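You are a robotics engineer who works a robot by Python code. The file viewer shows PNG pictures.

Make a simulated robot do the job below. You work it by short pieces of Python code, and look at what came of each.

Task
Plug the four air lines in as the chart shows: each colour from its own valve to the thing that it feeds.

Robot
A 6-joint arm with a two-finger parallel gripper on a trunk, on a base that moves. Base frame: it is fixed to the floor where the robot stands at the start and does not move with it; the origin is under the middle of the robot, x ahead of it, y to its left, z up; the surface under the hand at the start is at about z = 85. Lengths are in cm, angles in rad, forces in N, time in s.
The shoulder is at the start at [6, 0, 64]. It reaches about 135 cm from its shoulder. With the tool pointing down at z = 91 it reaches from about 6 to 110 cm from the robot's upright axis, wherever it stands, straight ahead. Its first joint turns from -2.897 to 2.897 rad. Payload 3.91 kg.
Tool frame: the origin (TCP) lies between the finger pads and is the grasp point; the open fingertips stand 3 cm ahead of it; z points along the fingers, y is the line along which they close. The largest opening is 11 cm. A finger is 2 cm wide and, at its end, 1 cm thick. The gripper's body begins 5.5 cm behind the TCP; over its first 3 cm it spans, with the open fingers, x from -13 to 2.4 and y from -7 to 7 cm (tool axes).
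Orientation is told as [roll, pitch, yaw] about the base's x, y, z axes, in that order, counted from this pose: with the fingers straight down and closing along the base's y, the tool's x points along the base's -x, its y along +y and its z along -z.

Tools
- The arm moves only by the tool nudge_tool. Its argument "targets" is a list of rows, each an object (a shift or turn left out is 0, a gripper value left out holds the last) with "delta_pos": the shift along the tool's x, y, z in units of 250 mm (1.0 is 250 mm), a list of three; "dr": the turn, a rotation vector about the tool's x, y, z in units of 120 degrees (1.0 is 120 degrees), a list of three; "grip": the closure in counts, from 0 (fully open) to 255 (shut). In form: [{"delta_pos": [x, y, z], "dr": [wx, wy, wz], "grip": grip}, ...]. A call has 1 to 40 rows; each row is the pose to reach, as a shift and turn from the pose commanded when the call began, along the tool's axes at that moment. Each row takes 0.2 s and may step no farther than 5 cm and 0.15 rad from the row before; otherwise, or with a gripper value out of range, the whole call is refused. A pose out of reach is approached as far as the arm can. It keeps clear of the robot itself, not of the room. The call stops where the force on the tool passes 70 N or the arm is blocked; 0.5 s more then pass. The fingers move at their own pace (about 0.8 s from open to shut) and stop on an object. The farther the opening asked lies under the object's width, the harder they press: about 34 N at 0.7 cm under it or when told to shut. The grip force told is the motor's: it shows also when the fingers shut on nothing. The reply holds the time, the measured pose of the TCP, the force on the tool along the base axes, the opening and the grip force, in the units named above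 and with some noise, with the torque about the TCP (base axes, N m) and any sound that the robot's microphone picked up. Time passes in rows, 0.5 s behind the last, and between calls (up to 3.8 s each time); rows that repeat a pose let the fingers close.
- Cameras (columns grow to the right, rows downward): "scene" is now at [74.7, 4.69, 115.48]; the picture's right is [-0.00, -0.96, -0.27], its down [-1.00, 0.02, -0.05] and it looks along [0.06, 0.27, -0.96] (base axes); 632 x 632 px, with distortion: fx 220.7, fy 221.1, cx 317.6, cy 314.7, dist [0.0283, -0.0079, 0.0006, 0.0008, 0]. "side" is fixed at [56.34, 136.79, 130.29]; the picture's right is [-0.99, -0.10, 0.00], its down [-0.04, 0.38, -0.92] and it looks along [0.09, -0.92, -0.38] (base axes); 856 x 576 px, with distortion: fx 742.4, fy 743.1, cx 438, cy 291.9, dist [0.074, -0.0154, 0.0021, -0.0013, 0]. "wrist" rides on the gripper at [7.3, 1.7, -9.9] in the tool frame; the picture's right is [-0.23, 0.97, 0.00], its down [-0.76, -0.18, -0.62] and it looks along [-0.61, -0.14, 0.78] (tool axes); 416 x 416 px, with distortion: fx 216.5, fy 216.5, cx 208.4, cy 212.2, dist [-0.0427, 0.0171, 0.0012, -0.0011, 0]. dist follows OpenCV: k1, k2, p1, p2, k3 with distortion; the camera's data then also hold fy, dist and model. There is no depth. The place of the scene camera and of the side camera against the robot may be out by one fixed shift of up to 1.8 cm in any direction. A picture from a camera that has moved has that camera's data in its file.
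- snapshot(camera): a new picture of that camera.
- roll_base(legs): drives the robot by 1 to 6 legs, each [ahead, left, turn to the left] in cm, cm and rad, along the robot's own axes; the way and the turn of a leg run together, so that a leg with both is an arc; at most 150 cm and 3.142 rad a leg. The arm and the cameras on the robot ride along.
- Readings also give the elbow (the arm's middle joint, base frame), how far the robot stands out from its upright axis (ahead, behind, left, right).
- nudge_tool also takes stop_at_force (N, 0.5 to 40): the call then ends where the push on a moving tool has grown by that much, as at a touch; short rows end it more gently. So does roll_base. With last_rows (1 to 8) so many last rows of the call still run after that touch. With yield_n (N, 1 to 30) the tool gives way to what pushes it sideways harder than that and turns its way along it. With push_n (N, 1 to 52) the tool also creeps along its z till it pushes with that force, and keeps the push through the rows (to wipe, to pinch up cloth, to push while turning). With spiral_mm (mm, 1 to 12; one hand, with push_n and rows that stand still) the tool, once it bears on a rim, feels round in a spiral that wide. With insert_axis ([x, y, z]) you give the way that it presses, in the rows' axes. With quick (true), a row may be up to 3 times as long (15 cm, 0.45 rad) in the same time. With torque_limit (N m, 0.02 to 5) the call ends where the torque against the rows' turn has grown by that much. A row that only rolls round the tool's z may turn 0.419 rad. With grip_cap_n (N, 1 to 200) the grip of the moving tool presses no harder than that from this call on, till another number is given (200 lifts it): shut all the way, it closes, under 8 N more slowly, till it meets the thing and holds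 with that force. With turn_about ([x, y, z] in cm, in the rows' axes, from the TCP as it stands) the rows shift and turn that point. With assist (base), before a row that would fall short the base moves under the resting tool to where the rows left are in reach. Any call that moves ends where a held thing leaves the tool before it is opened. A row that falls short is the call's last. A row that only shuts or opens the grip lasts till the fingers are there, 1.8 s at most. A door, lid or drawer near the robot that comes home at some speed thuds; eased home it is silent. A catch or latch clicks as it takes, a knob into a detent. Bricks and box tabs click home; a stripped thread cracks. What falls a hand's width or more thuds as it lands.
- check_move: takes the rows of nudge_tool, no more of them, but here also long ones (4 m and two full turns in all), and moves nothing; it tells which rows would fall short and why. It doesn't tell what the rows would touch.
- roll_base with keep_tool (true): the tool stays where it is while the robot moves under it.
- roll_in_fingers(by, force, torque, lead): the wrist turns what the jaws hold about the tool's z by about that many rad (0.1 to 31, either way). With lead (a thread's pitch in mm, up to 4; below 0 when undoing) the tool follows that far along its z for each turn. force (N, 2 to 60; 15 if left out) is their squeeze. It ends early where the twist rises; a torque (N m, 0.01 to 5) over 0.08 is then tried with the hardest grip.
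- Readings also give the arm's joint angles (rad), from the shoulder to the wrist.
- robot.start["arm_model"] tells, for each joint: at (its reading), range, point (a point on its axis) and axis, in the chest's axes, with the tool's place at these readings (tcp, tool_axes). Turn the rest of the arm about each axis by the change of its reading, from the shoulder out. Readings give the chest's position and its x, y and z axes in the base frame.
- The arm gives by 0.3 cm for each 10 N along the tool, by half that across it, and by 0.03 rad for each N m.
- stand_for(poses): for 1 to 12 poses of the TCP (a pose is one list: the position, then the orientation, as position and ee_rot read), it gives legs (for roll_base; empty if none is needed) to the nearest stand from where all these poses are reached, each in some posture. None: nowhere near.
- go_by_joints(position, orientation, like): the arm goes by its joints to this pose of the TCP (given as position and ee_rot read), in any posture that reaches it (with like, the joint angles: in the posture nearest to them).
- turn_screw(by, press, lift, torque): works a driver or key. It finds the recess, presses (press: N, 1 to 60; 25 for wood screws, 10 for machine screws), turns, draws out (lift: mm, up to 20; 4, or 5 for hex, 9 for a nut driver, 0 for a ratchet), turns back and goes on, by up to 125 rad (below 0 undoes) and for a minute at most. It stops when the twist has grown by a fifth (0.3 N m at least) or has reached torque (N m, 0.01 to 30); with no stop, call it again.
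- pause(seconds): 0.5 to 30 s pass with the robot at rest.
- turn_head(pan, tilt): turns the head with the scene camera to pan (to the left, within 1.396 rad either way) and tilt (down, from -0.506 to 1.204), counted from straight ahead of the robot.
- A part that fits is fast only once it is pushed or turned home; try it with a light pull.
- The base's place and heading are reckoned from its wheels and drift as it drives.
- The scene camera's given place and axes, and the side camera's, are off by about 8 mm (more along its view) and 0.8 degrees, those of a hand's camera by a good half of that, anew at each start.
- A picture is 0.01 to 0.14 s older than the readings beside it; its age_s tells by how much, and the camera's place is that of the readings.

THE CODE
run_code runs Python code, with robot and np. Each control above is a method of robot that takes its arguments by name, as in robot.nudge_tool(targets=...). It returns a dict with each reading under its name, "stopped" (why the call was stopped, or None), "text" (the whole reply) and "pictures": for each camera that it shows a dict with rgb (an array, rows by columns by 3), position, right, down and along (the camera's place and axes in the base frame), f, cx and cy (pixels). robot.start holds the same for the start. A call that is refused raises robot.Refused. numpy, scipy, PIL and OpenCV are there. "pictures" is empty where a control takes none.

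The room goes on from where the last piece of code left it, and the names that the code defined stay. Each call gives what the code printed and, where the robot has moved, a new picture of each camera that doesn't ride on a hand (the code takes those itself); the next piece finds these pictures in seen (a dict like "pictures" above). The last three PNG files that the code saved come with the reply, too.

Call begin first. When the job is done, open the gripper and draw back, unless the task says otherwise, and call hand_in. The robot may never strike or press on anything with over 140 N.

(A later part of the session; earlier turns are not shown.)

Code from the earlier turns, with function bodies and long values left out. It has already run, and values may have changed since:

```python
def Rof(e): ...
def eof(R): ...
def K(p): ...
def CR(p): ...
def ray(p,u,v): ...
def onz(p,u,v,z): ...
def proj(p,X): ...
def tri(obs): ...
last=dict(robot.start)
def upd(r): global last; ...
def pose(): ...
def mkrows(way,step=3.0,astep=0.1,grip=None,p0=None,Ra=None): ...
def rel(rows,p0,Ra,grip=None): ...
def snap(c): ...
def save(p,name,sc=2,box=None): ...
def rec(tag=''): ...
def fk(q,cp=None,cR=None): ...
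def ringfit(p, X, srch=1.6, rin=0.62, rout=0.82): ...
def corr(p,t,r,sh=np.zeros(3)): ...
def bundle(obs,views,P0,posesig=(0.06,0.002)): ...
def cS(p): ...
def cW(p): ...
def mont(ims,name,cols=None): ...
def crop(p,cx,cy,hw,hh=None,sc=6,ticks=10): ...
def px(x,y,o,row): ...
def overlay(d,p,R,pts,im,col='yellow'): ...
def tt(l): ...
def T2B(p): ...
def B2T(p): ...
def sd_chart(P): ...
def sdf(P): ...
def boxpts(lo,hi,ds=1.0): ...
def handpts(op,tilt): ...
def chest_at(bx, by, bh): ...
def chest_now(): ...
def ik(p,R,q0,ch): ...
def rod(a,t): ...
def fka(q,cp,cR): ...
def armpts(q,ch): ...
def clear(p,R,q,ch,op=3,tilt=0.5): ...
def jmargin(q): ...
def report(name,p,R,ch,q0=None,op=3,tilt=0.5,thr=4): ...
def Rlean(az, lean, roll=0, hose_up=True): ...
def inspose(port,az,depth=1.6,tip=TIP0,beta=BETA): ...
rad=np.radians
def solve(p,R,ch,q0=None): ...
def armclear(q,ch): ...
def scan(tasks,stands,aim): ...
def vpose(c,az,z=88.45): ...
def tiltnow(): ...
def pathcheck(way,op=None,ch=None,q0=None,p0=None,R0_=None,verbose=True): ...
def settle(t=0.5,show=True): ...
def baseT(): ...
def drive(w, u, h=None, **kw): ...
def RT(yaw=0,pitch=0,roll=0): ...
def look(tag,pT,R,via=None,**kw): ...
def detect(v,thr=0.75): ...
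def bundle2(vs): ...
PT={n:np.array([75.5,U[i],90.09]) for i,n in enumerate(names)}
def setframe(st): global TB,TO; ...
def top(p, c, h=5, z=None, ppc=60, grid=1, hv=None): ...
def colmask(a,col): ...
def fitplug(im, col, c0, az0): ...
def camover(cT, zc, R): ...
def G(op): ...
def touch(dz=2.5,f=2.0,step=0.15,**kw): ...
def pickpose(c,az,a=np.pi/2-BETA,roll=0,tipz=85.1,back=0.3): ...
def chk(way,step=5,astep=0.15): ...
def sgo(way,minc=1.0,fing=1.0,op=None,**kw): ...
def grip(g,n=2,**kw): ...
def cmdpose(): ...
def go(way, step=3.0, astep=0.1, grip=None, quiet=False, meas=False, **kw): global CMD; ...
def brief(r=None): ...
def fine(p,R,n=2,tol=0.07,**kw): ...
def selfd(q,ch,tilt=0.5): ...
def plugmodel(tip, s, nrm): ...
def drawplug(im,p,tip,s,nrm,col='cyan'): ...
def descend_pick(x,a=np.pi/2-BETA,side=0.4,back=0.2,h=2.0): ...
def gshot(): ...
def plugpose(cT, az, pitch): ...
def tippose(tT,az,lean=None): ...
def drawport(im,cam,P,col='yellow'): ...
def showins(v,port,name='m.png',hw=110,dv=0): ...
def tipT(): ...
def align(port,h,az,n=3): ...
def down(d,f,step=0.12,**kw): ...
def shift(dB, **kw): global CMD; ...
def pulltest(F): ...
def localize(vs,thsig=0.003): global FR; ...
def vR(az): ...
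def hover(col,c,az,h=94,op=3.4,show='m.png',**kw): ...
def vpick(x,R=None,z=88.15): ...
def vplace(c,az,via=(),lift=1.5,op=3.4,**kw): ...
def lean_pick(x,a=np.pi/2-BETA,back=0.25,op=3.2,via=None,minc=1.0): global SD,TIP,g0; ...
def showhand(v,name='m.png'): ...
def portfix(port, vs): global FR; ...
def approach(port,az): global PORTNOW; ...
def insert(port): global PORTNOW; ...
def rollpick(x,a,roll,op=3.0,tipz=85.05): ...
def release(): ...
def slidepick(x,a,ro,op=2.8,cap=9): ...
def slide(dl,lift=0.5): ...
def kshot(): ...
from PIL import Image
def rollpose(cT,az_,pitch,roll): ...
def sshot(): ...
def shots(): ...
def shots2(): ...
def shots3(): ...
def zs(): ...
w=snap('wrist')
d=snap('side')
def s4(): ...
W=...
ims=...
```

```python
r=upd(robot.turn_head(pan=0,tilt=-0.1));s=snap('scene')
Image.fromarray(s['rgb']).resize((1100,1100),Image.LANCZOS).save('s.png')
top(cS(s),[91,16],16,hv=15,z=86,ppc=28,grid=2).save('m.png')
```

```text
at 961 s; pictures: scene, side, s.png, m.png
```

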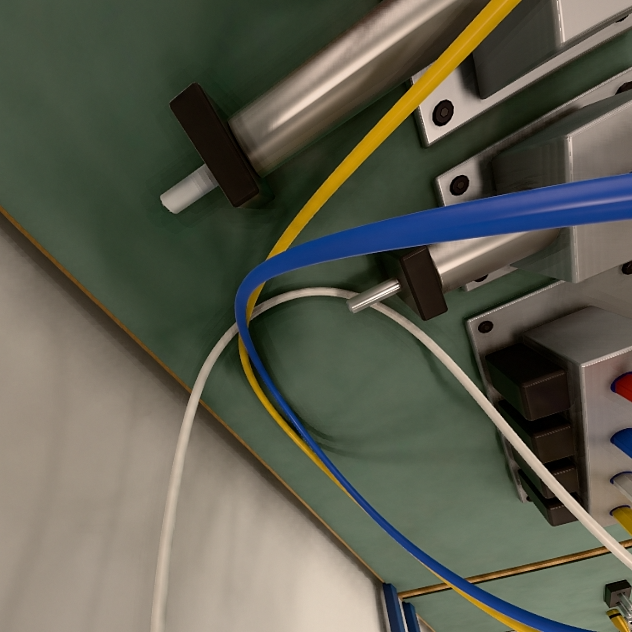

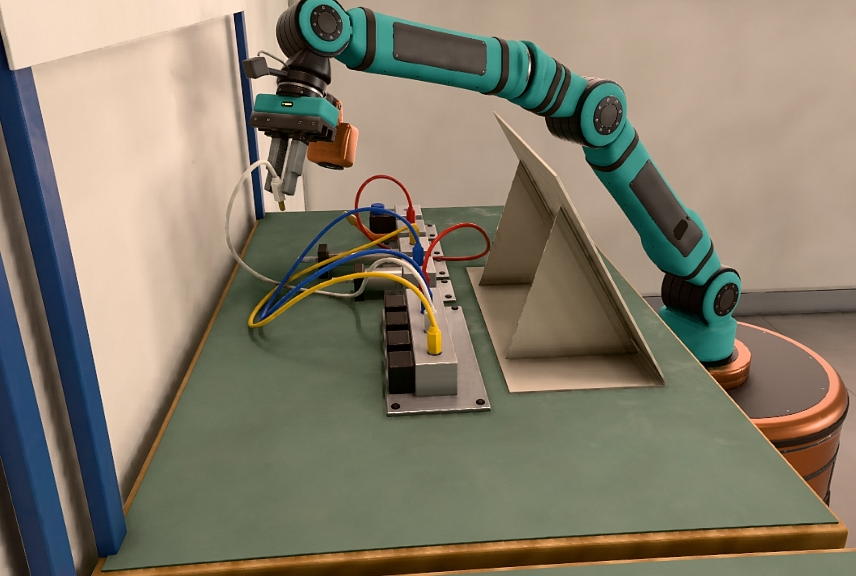

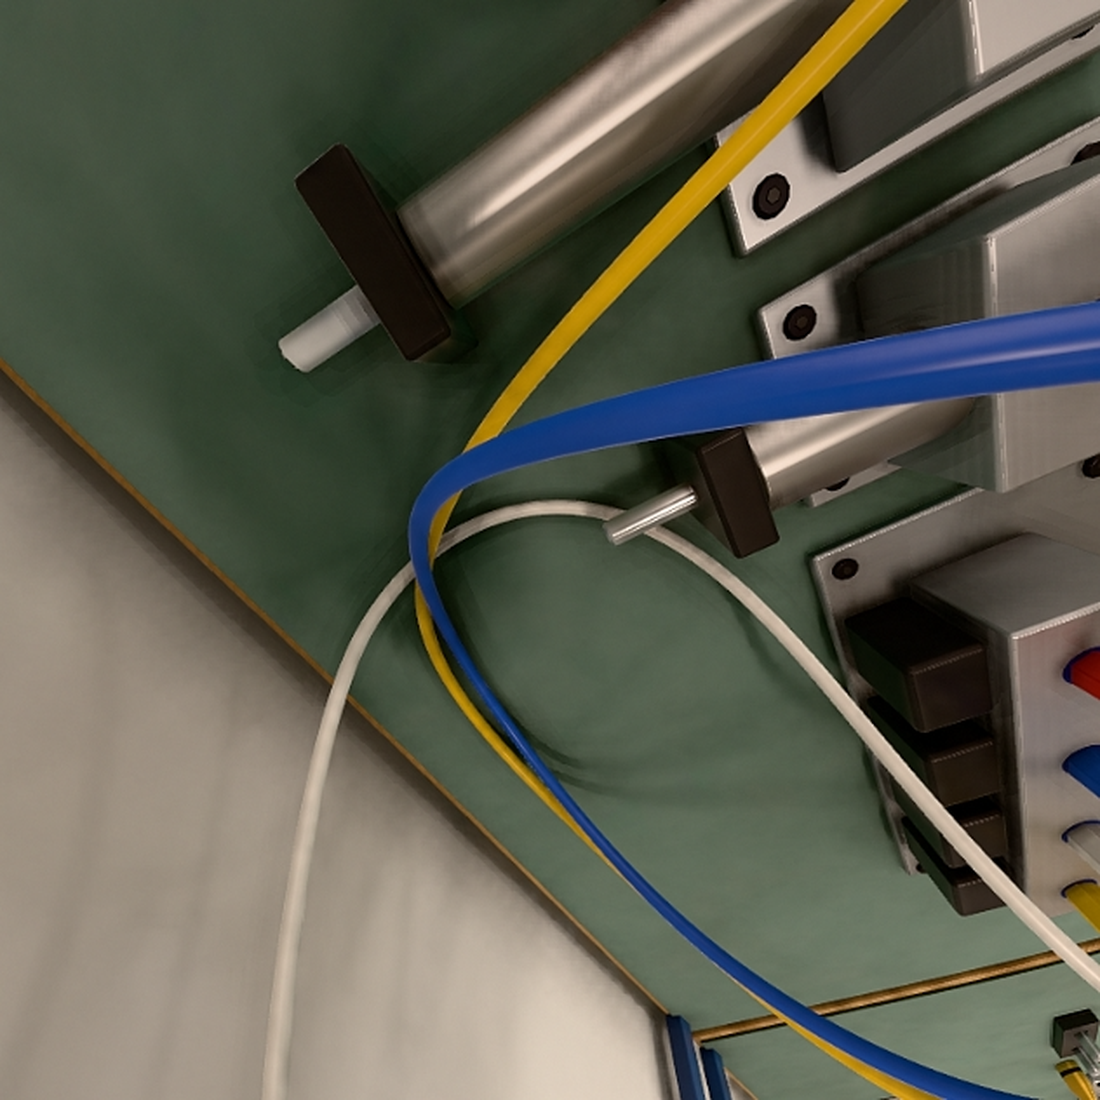

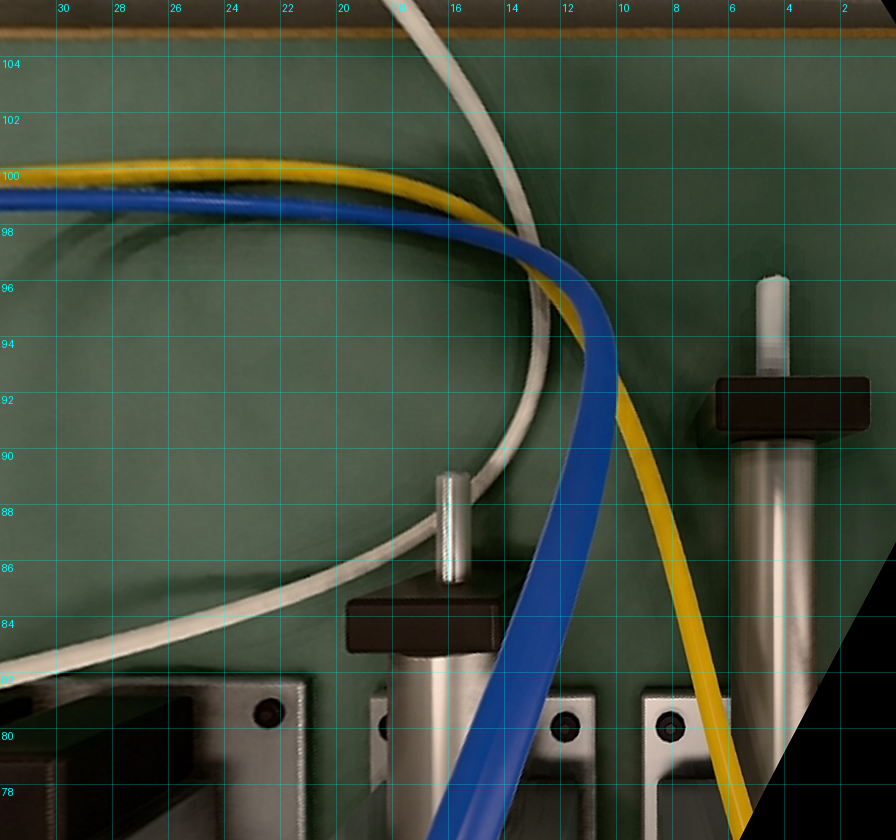

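```python
W=[plugpose([95,25,109],rad(-122),rad(32)),plugpose([94,26,116],rad(-124),rad(32))]
pathcheck(W);print(chk(W)[:200])
ims=[]
for wp in W:
    r=sgo([wp],step=0.7,astep=0.05,quiet=True,stop_at_force=5,minc=2);settle(show=False);ims+=s4();print(last['opening'],last['mean force'])
    if r['stopped']:break
mont(ims,'m.png',cols=3)
```

```text
path 10 rows, ikerr 3.05, jm (0.25, 3, 5), qend [-0.24  0.77  0.3   0.22  1.55  2.75] {'upper': (-0.3, 'table', 5), 'elbow': (0.0, 'chart', 5), 'fore': (-0.7, 'chart', 5)}
would fall short: row 3, 4 (row 3: the arm is stretched; short by 1.8 cm and 0.0 rad; no clear posture reaches the last pose from here; it does with the base 20.0 cm ahead and 0.0 to the left; with as
path 5 rows, ikerr 0.00, jm (0.32, 6, 4), qend [-0.22  0.76  0.42  0.26  1.46  2.68] {'upper': (1.7, 'table', 4), 'elbow': (1.5, 'chart', 4), 'fore': (0.3, 'chart', 4)}
Traceback (most recent call last):
  File "code124", line 5, in <module>
    r=sgo([wp],step=0.7,astep=0.05,quiet=True,stop_at_force=5,minc=2);settle(show=False);ims+=s4();print(last['opening'],last['mean force'])
  File "code28", line 11, in sgo
    if bad or jm[0]<0.02 or em>0.3 or 'every row is in reach' not in t: raise RuntimeError(f'unsafe {bad} {jm} {em} {t}')
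                                                                        ^^^^^^^^^^^^^^^^^^^^^^^^^^^^^^^^^^^^^^^^^^^^^^^^^
RuntimeError: unsafe [('upper', (1.7, 'table', 4)), ('elbow', (1.5, 'chart', 4)), ('fore', (0.3, 'chart', 4))] (0.32, 6, 4) 0.004390406863558508 every row is in reach
at 961 s; pictures: scene, side
```

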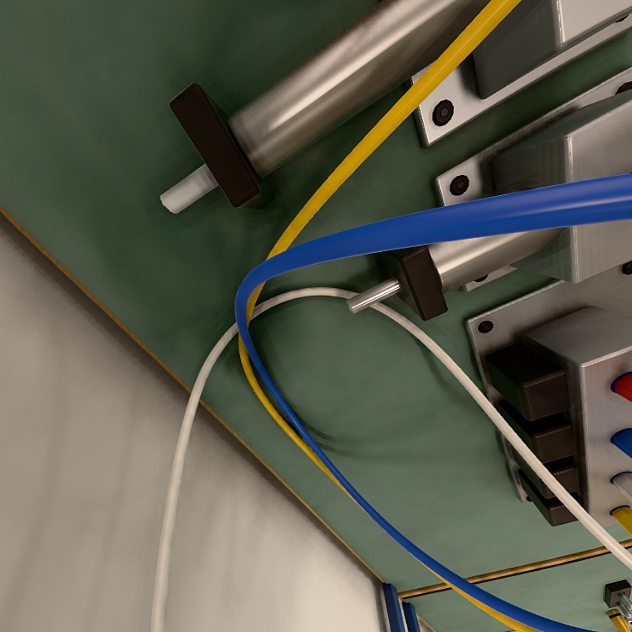

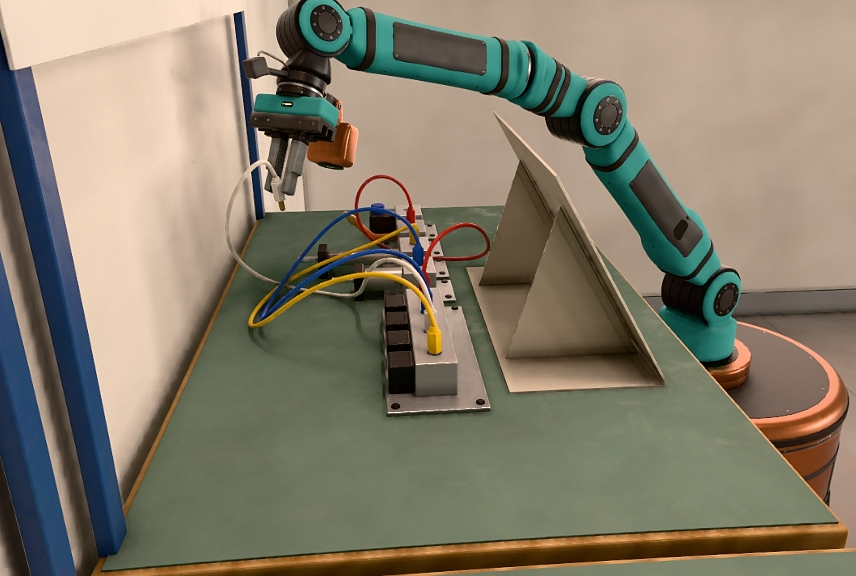

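```python
for W in ([plugpose([95,22,108],rad(-122),rad(40)),plugpose([94,22,115],rad(-124),rad(45))],
          [plugpose([94,21,108],rad(-122),rad(38)),plugpose([92,20,114],rad(-124),rad(42)),plugpose([90,16,120],rad(-124),rad(42))],
          [plugpose([95,23,108],rad(-125),rad(45)),plugpose([94,24,114],rad(-128),rad(52))]):
    pathcheck(W);print(chk(W)[:100])
```

```text
path 9 rows, ikerr 0.01, jm (0.39, 6, 8), qend [-0.18  0.57  0.71  0.38  1.17  2.61] {'fore': (3.8, 'chart', 0)}
every row is in reach
path 13 rows, ikerr 0.02, jm (0.39, 6, 12), qend [-0.15  0.48  0.74  0.37  1.28  2.61] {}
every row is in reach
path 9 rows, ikerr 0.02, jm (0.37, 6, 8), qend [-0.21  0.51  0.87  0.4   0.93  2.63] {'fore': (3.7, 'chart', 0)}
every row is in reach
at 961 s; pictures: scene, side
```

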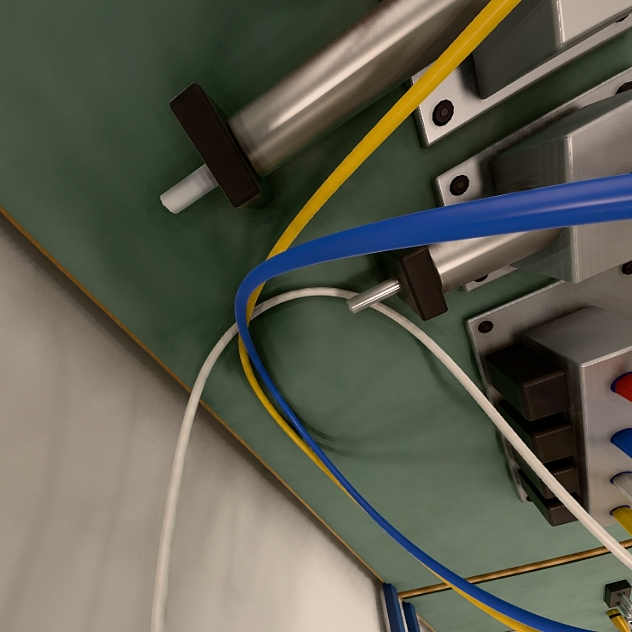

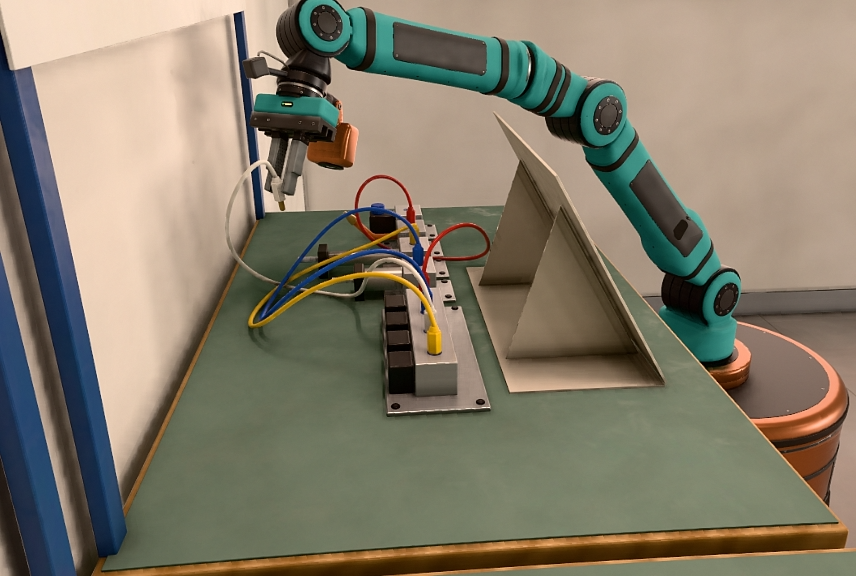

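```python
W=[plugpose([95,22,108],rad(-122),rad(39)),plugpose([93,21,114],rad(-124),rad(41))]
ims=[]
for wp in W:
    r=sgo([wp],step=0.7,astep=0.05,quiet=True,stop_at_force=5,minc=2);settle(show=False);ims+=s4();print(last['opening'],last['mean force'])
    if r['stopped']:break
mont(ims,'m.png',cols=3)
```

```text
path 3 rows, ikerr 0.00, jm (0.43, 6, 2), qend [-0.18  0.6   0.77  0.36  1.19  2.57] {'fore': (3.9, 'chart', 0)}
1.61 [0.18, -0.11, -0.14]
path 5 rows, ikerr 0.01, jm (0.38, 6, 4), qend [-0.18  0.56  0.72  0.34  1.22  2.63] {}
1.61 [-0.06, 0.33, 0.05]
at 968 s; pictures: scene, side, m.png
```

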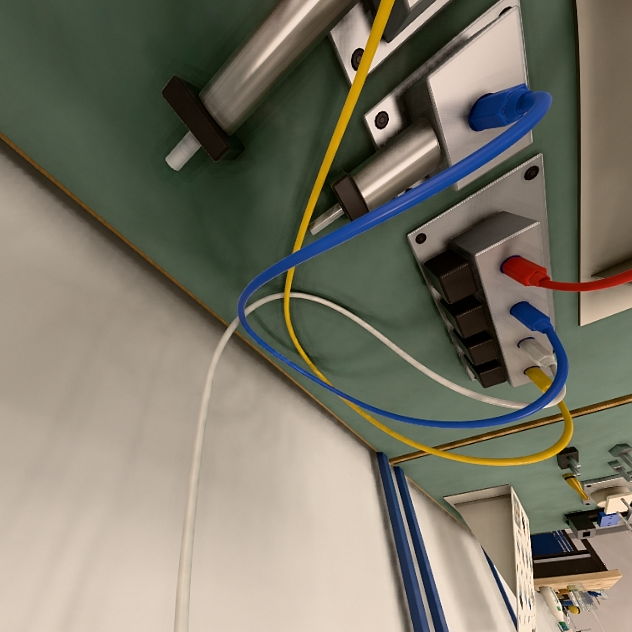

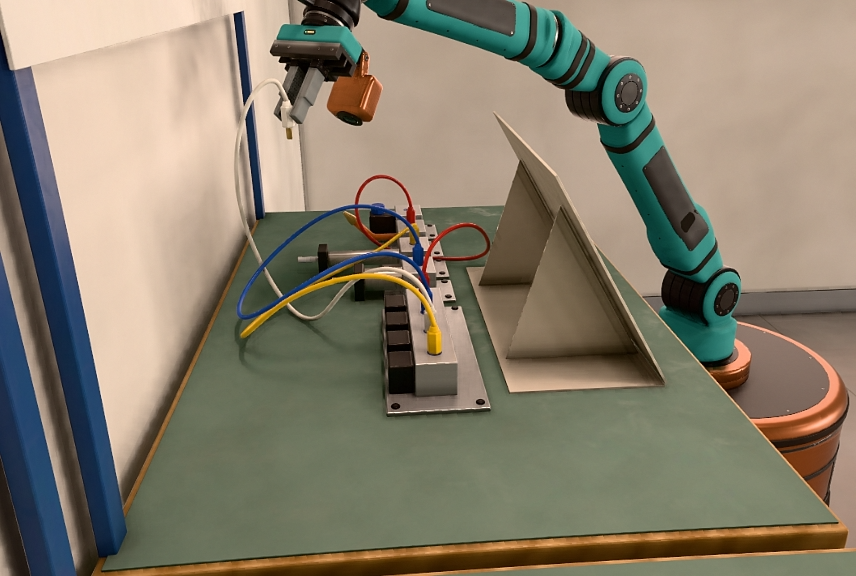

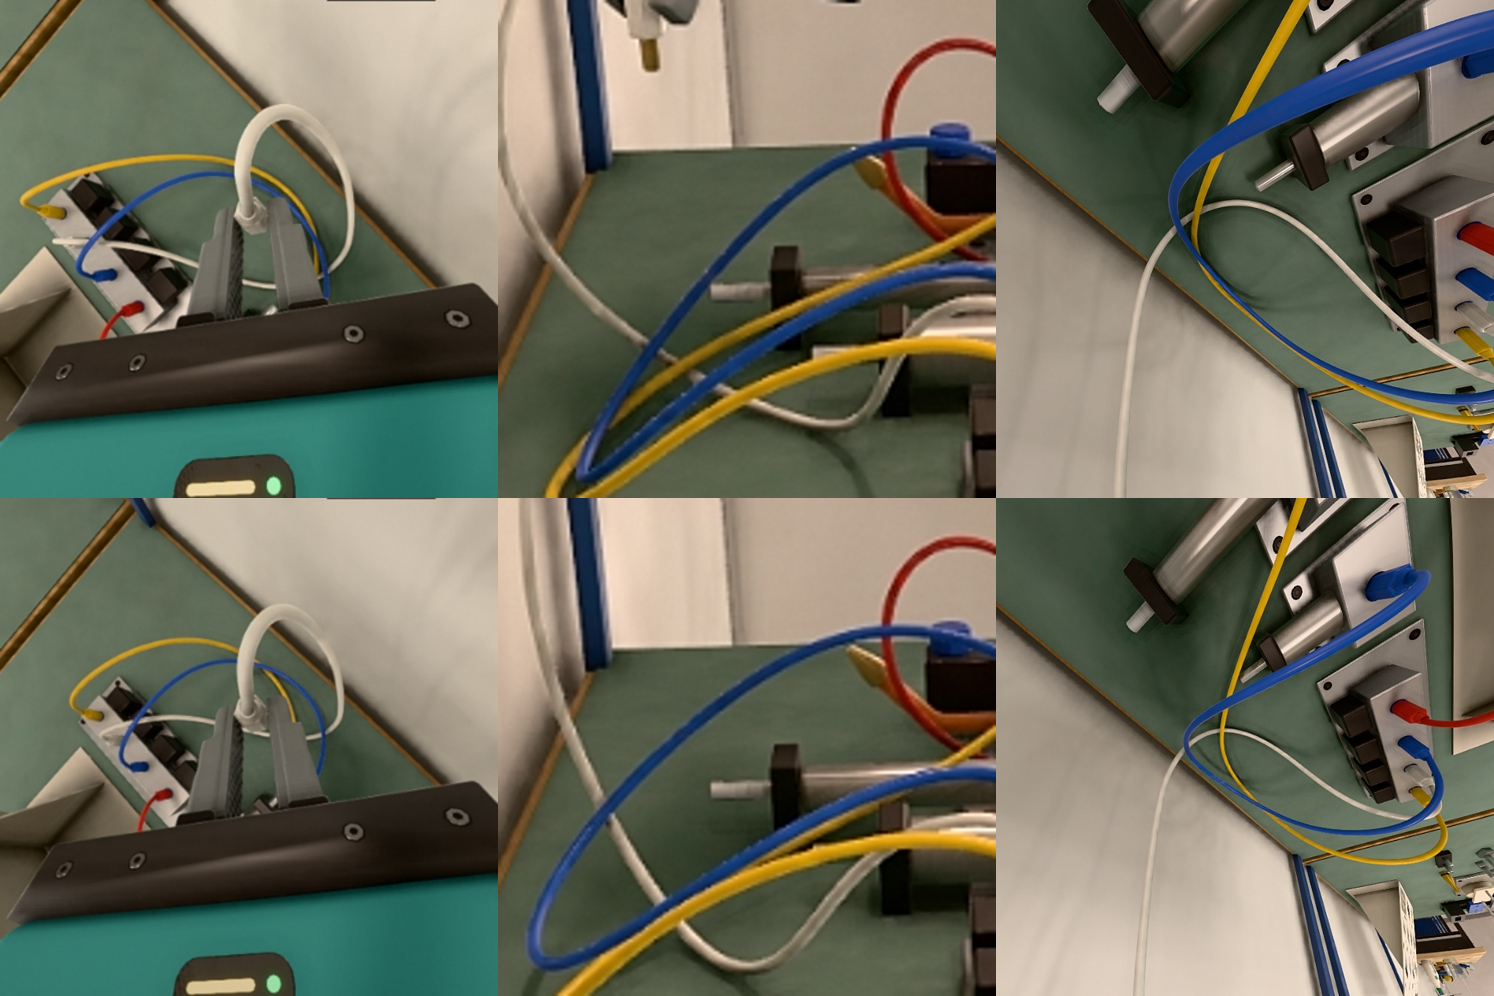

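```python
W=[plugpose([93.5,13,119],rad(-122),rad(41)),plugpose([94,3,122],rad(-116),rad(38)),plugpose([93,-9,122],rad(-108),rad(28)),plugpose([91,-21,119],rad(-102),rad(10))]
pathcheck(W);print(chk(W)[:200])
ims=[]
for wp in W[:2]:
    r=sgo([wp],step=0.8,astep=0.05,quiet=True,stop_at_force=5,minc=2);settle(show=False);ims+=s4();print(last['opening'],last['mean force'])
    if r['stopped']:break
mont(ims,'m.png',cols=3)
```

```text
path 31 rows, ikerr 0.02, jm (-0.08, 5, 29), qend [0.22 0.66 0.34 0.19 2.09 1.96] {'upper': (0.8, 'table', 24)}
would fall short: row 10, 11 (row 10: joint 5 at its end (1 is at the shoulder); short by 2.9 cm and 0.087 rad; no clear posture reaches the last pose from here; it does with the base 20.0 cm ahead an
path 7 rows, ikerr 0.02, jm (0.39, 6, 0), qend [-0.09  0.55  0.64  0.41  1.35  2.54] {}
1.61 [0.43, -0.29, -0.36]
path 7 rows, ikerr 0.00, jm (0.42, 5, 6), qend [0.03 0.6  0.48 0.48 1.58 2.41] {}
1.61 [0.19, 0.0, -0.74]
at 978 s; pictures: scene, side, m.png
```

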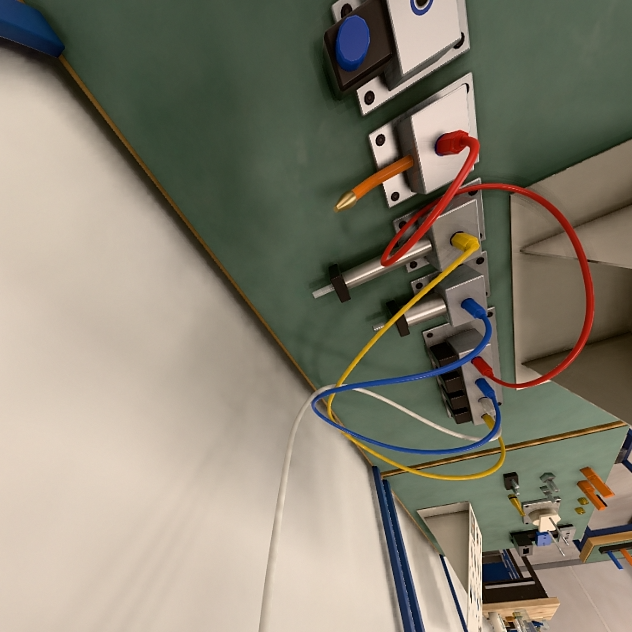

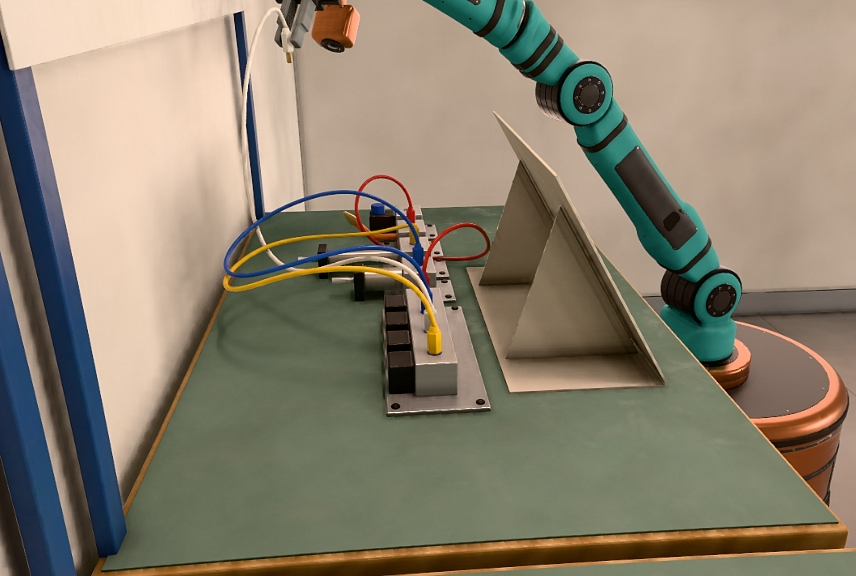

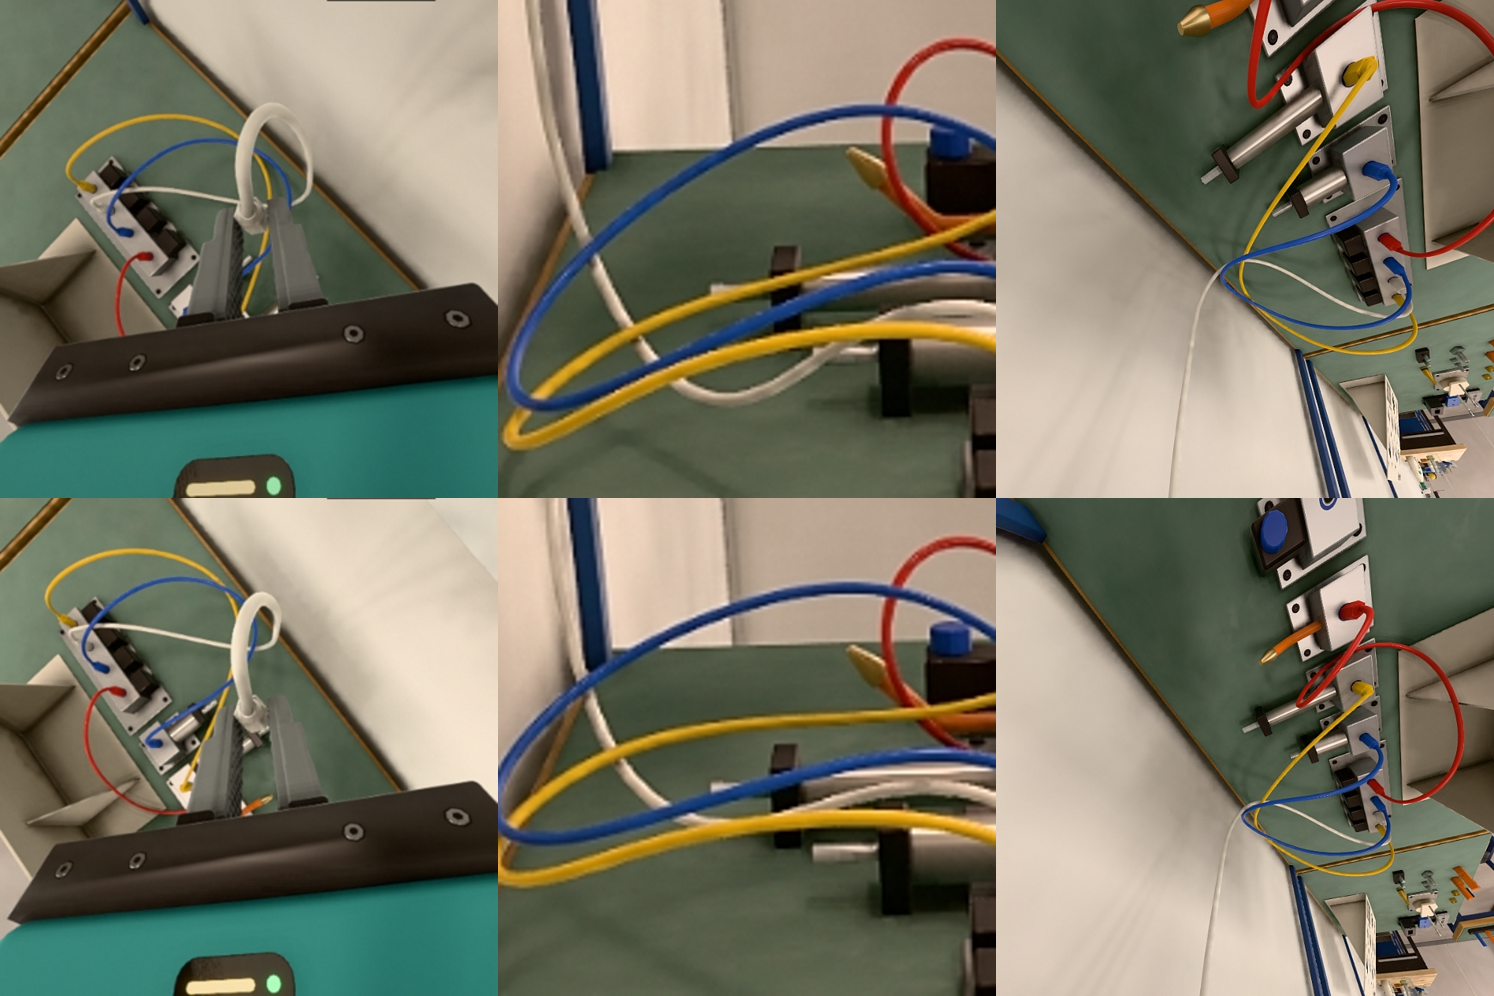

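```python
az=rad(-114)
W=[plugpose([91,-7,117],rad(-112),rad(30)),plugpose([86,-14,110],rad(-112),rad(28)),plugpose([80,-16,104],rad(-114),rad(34)),tippose([75.5,-15.1,97],az)]
pathcheck(W);print(chk(W)[:200])
ims=[]
for wp in (W[:2],[W[2]]):
    r=sgo(wp,step=0.8,astep=0.05,quiet=True,stop_at_force=5,minc=2);settle(show=False);ims+=s4();print(last['opening'],last['mean force'])
    if r['stopped']:break
mont(ims,'m.png',cols=3)
```

```text
path 27 rows, ikerr 0.00, jm (0.41, 5, 7), qend [0.25 0.05 1.7  0.69 1.14 1.82] {}
every row is in reach
path 16 rows, ikerr 0.00, jm (0.41, 5, 7), qend [0.19 0.29 1.17 0.43 1.45 2.05] {}
1.61 [-0.14, -0.04, -0.55]
path 6 rows, ikerr 0.00, jm (0.59, 5, 0), qend [0.24 0.14 1.5  0.55 1.26 1.93] {}
1.61 [0.13, -0.02, -0.1]
at 993 s; pictures: scene, side, m.png
```

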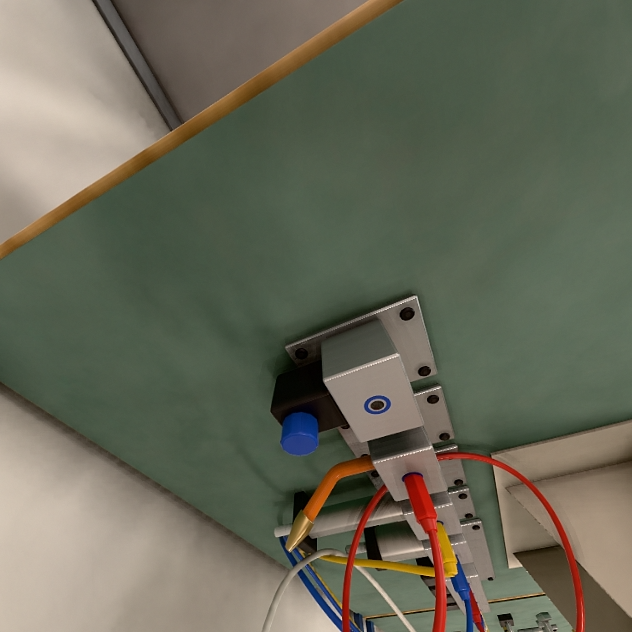

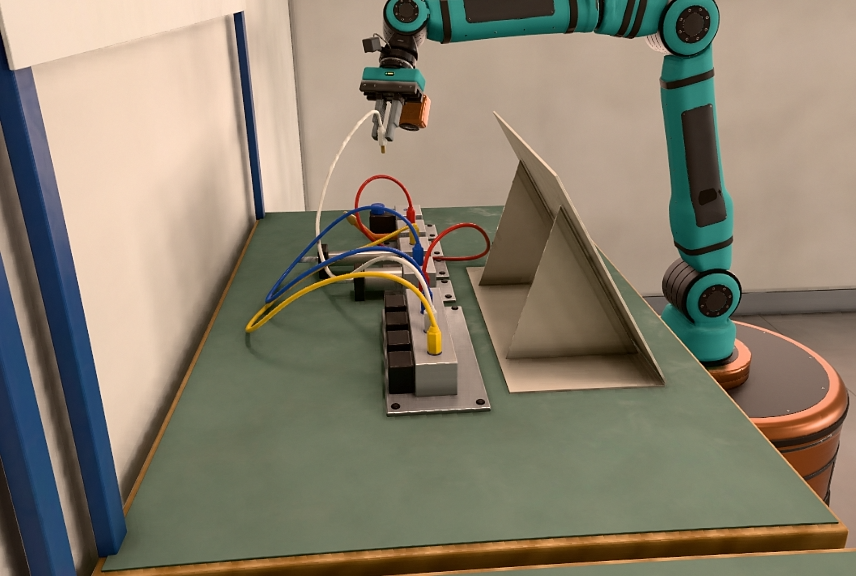

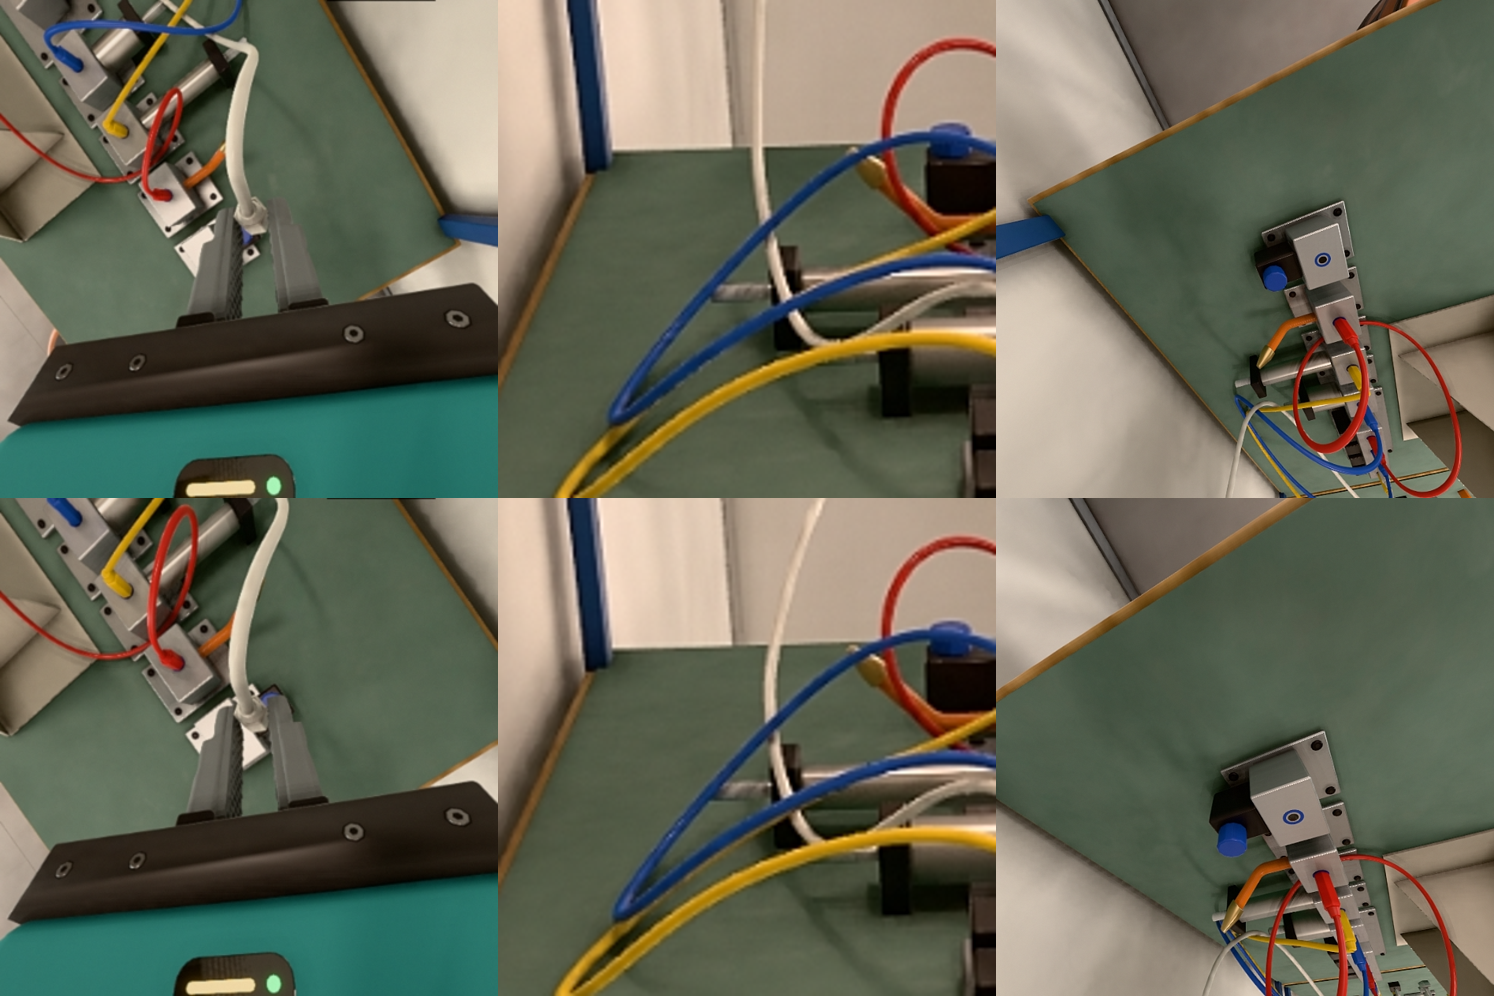

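```python
r=upd(robot.turn_head(pan=0,tilt=0.5));print(last['head pan, tilt'])
sgo([W[3]],step=0.8,astep=0.05,quiet=True,stop_at_force=5);settle(show=False)
approach('MARKER',az)
pathcheck([tippose(PT['MARKER']+[0,0,-1.7],az)])
```

```text
[0.0, 0.499]
path 5 rows, ikerr 0.00, jm (0.78, 5, 0), qend [0.25 0.05 1.7  0.69 1.14 1.81] {}
path 2 rows, ikerr 0.01, jm (0.84, 3, 1), qend [0.24 0.06 1.73 0.7  1.11 1.79] {}
path 2 rows, ikerr 0.01, jm (0.81, 3, 1), qend [0.24 0.06 1.76 0.71 1.08 1.77] {}
ring 0.95 [0.04 0.   0.  ]
ring 0.95 [ 0.03 -0.01  0.  ]
tip - port [ 0.04 -0.05  0.61] axis [-0.    0.01 -1.  ]
path 2 rows, ikerr 0.02, jm (0.74, 3, 1), qend [0.24 0.08 1.83 0.74 1.02 1.7 ] {'finger': (0.1, 'bMARKER', 1)}
at 1004 s; pictures: scene, side, m.png
```

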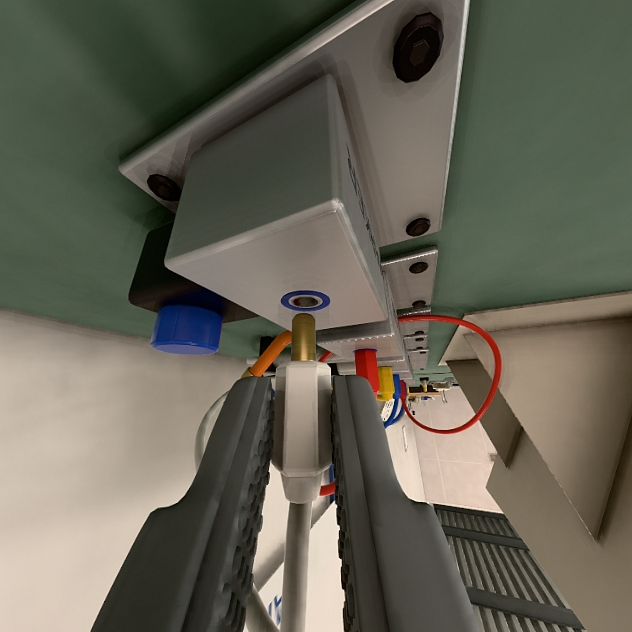

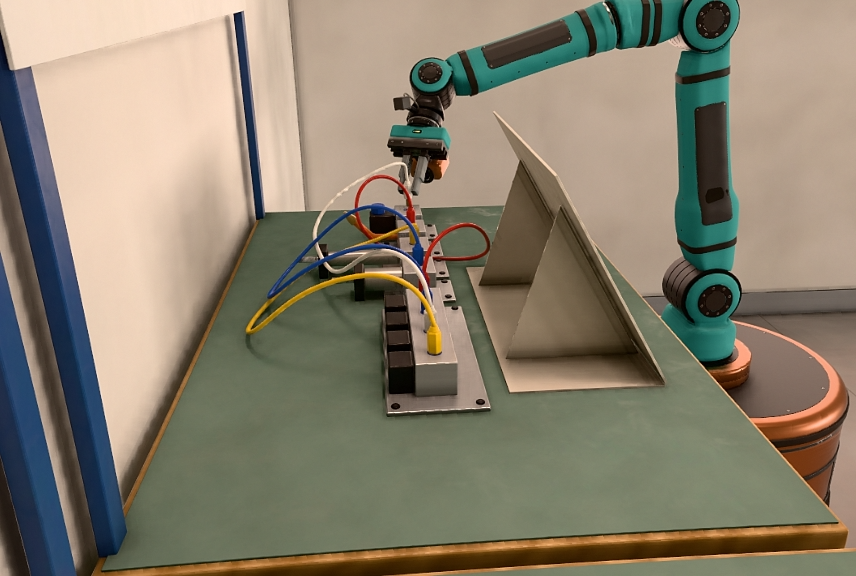

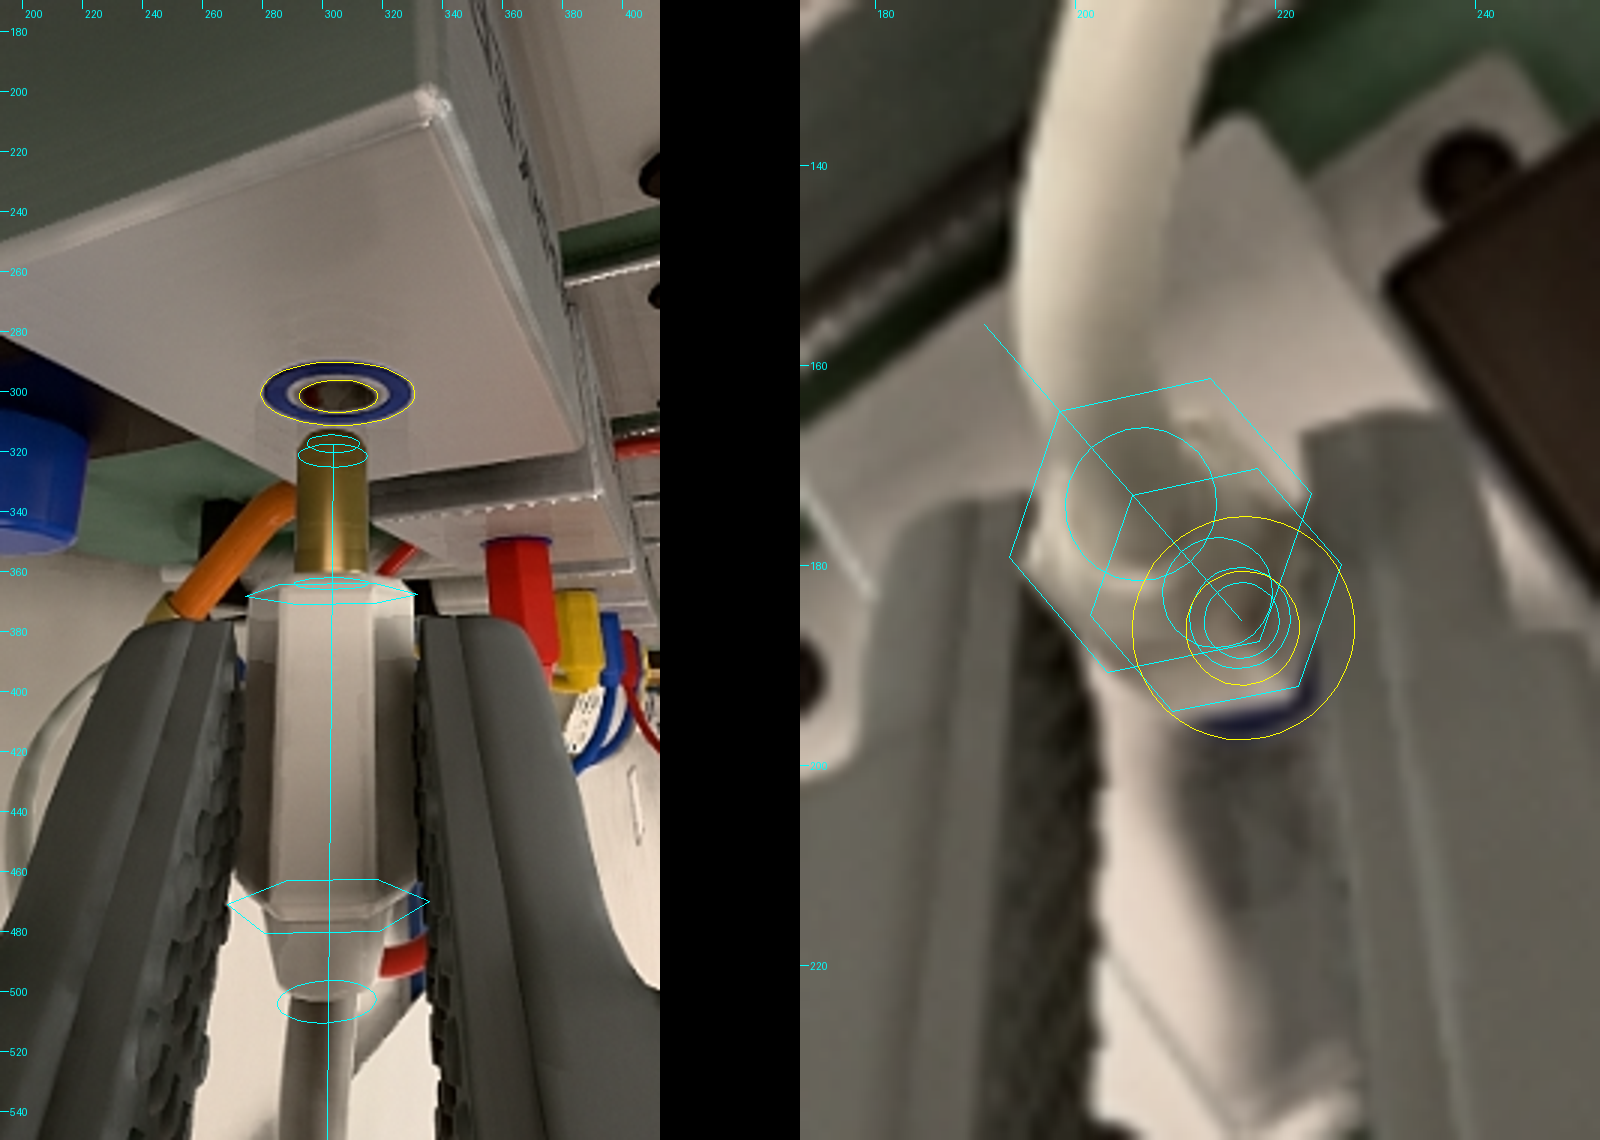

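```python
ok,F=insert('MARKER');print('snap',ok)
if ok: print('holds',pulltest(F))
v=rec('Min');showins(v,'MARKER')
```

```text
tip-port [ 0.04 -0.09  0.29] F [-0.03 -0.11 -0.05] M [-0.04, 0.01, 0.01] open 1.61 []
tip-port [0.01 0.01 0.11] F [-0.18 -0.14 -0.12] M [-0.01, 0.02, -0.01] open 1.61 []
tip-port [-0.04 -0.08 -0.12] F [-0.41 -0.14 -0.19] M [0.02, 0.04, -0.06] open 1.61 []
tip-port [ 0.1   0.   -0.22] F [0.57 2.25 2.06] M [0.14, -0.01, 0.01] open 1.61 []
tip-port [ 0.03  0.12 -0.57] F [0.43 3.64 2.46] M [0.18, -0.02, 0.0] open 1.61 []
tip-port [ 0.05  0.02 -0.57] F [-0.15  2.46  3.92] M [0.23, -0.08, -0.02] open 1.61 []
tip-port [ 0.19  0.15 -0.85] F [-1.01  1.34  3.44] M [0.19, 0.09, 0.02] open 1.61 []
tip-port [ 0.01  0.17 -0.9 ] F [-1.04 -0.4   3.17] M [0.05, 0.03, 0.02] open 1.61 []
tip-port [ 0.07  0.12 -1.07] F [-0.29 -0.31  6.22] M [0.12, -0.01, -0.02] open 1.61 []
tip-port [ 0.08  0.11 -1.22] F [-0.54  1.17  9.49] M [0.22, -0.02, 0.01] open 1.61 []
tip-port [ 0.03  0.16 -1.41] F [-0.32  1.26  9.98] M [0.26, -0.01, 0.06] open 1.61 []
tip-port [ 0.1   0.13 -1.67] F [-0.18  0.79 10.23] M [0.28, -0.03, -0.03] open 1.61 ['heard: snap']
tip-port [ 0.1   0.13 -1.67] F [ 0.24  1.02 12.74] M [0.35, -0.07, 0.02] open 1.61 []
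snap True
tip-port [ 0.08  0.12 -1.68] F [-0.46 -0.32  3.04] M [0.13, -0.03, 0.04] open 1.61 []
tip-port [ 0.08  0.12 -1.68] F [ 2.42 -0.92  0.91] M [0.07, -0.1, -0.03] open 1.61 []
tip-port [ 0.09  0.12 -1.68] F [ 3.06 -1.73 -1.75] M [-0.04, -0.13, -0.07] open 1.61 []
tip-port [ 0.09  0.11 -1.68] F [ 3.17 -1.84 -4.17] M [-0.06, -0.12, -0.05] open 1.61 []
tip-port [ 0.08  0.12 -1.67] F [ 0.77 -0.4  -8.12] M [-0.1, 0.03, 0.0] open 1.61 []
tip-port [ 0.09  0.11 -1.67] F [ 0.78  1.76 -3.35] M [0.01, -0.04, 0.0] open 1.61 []
holds True
at 1028 s; pictures: scene, side, m.png
```

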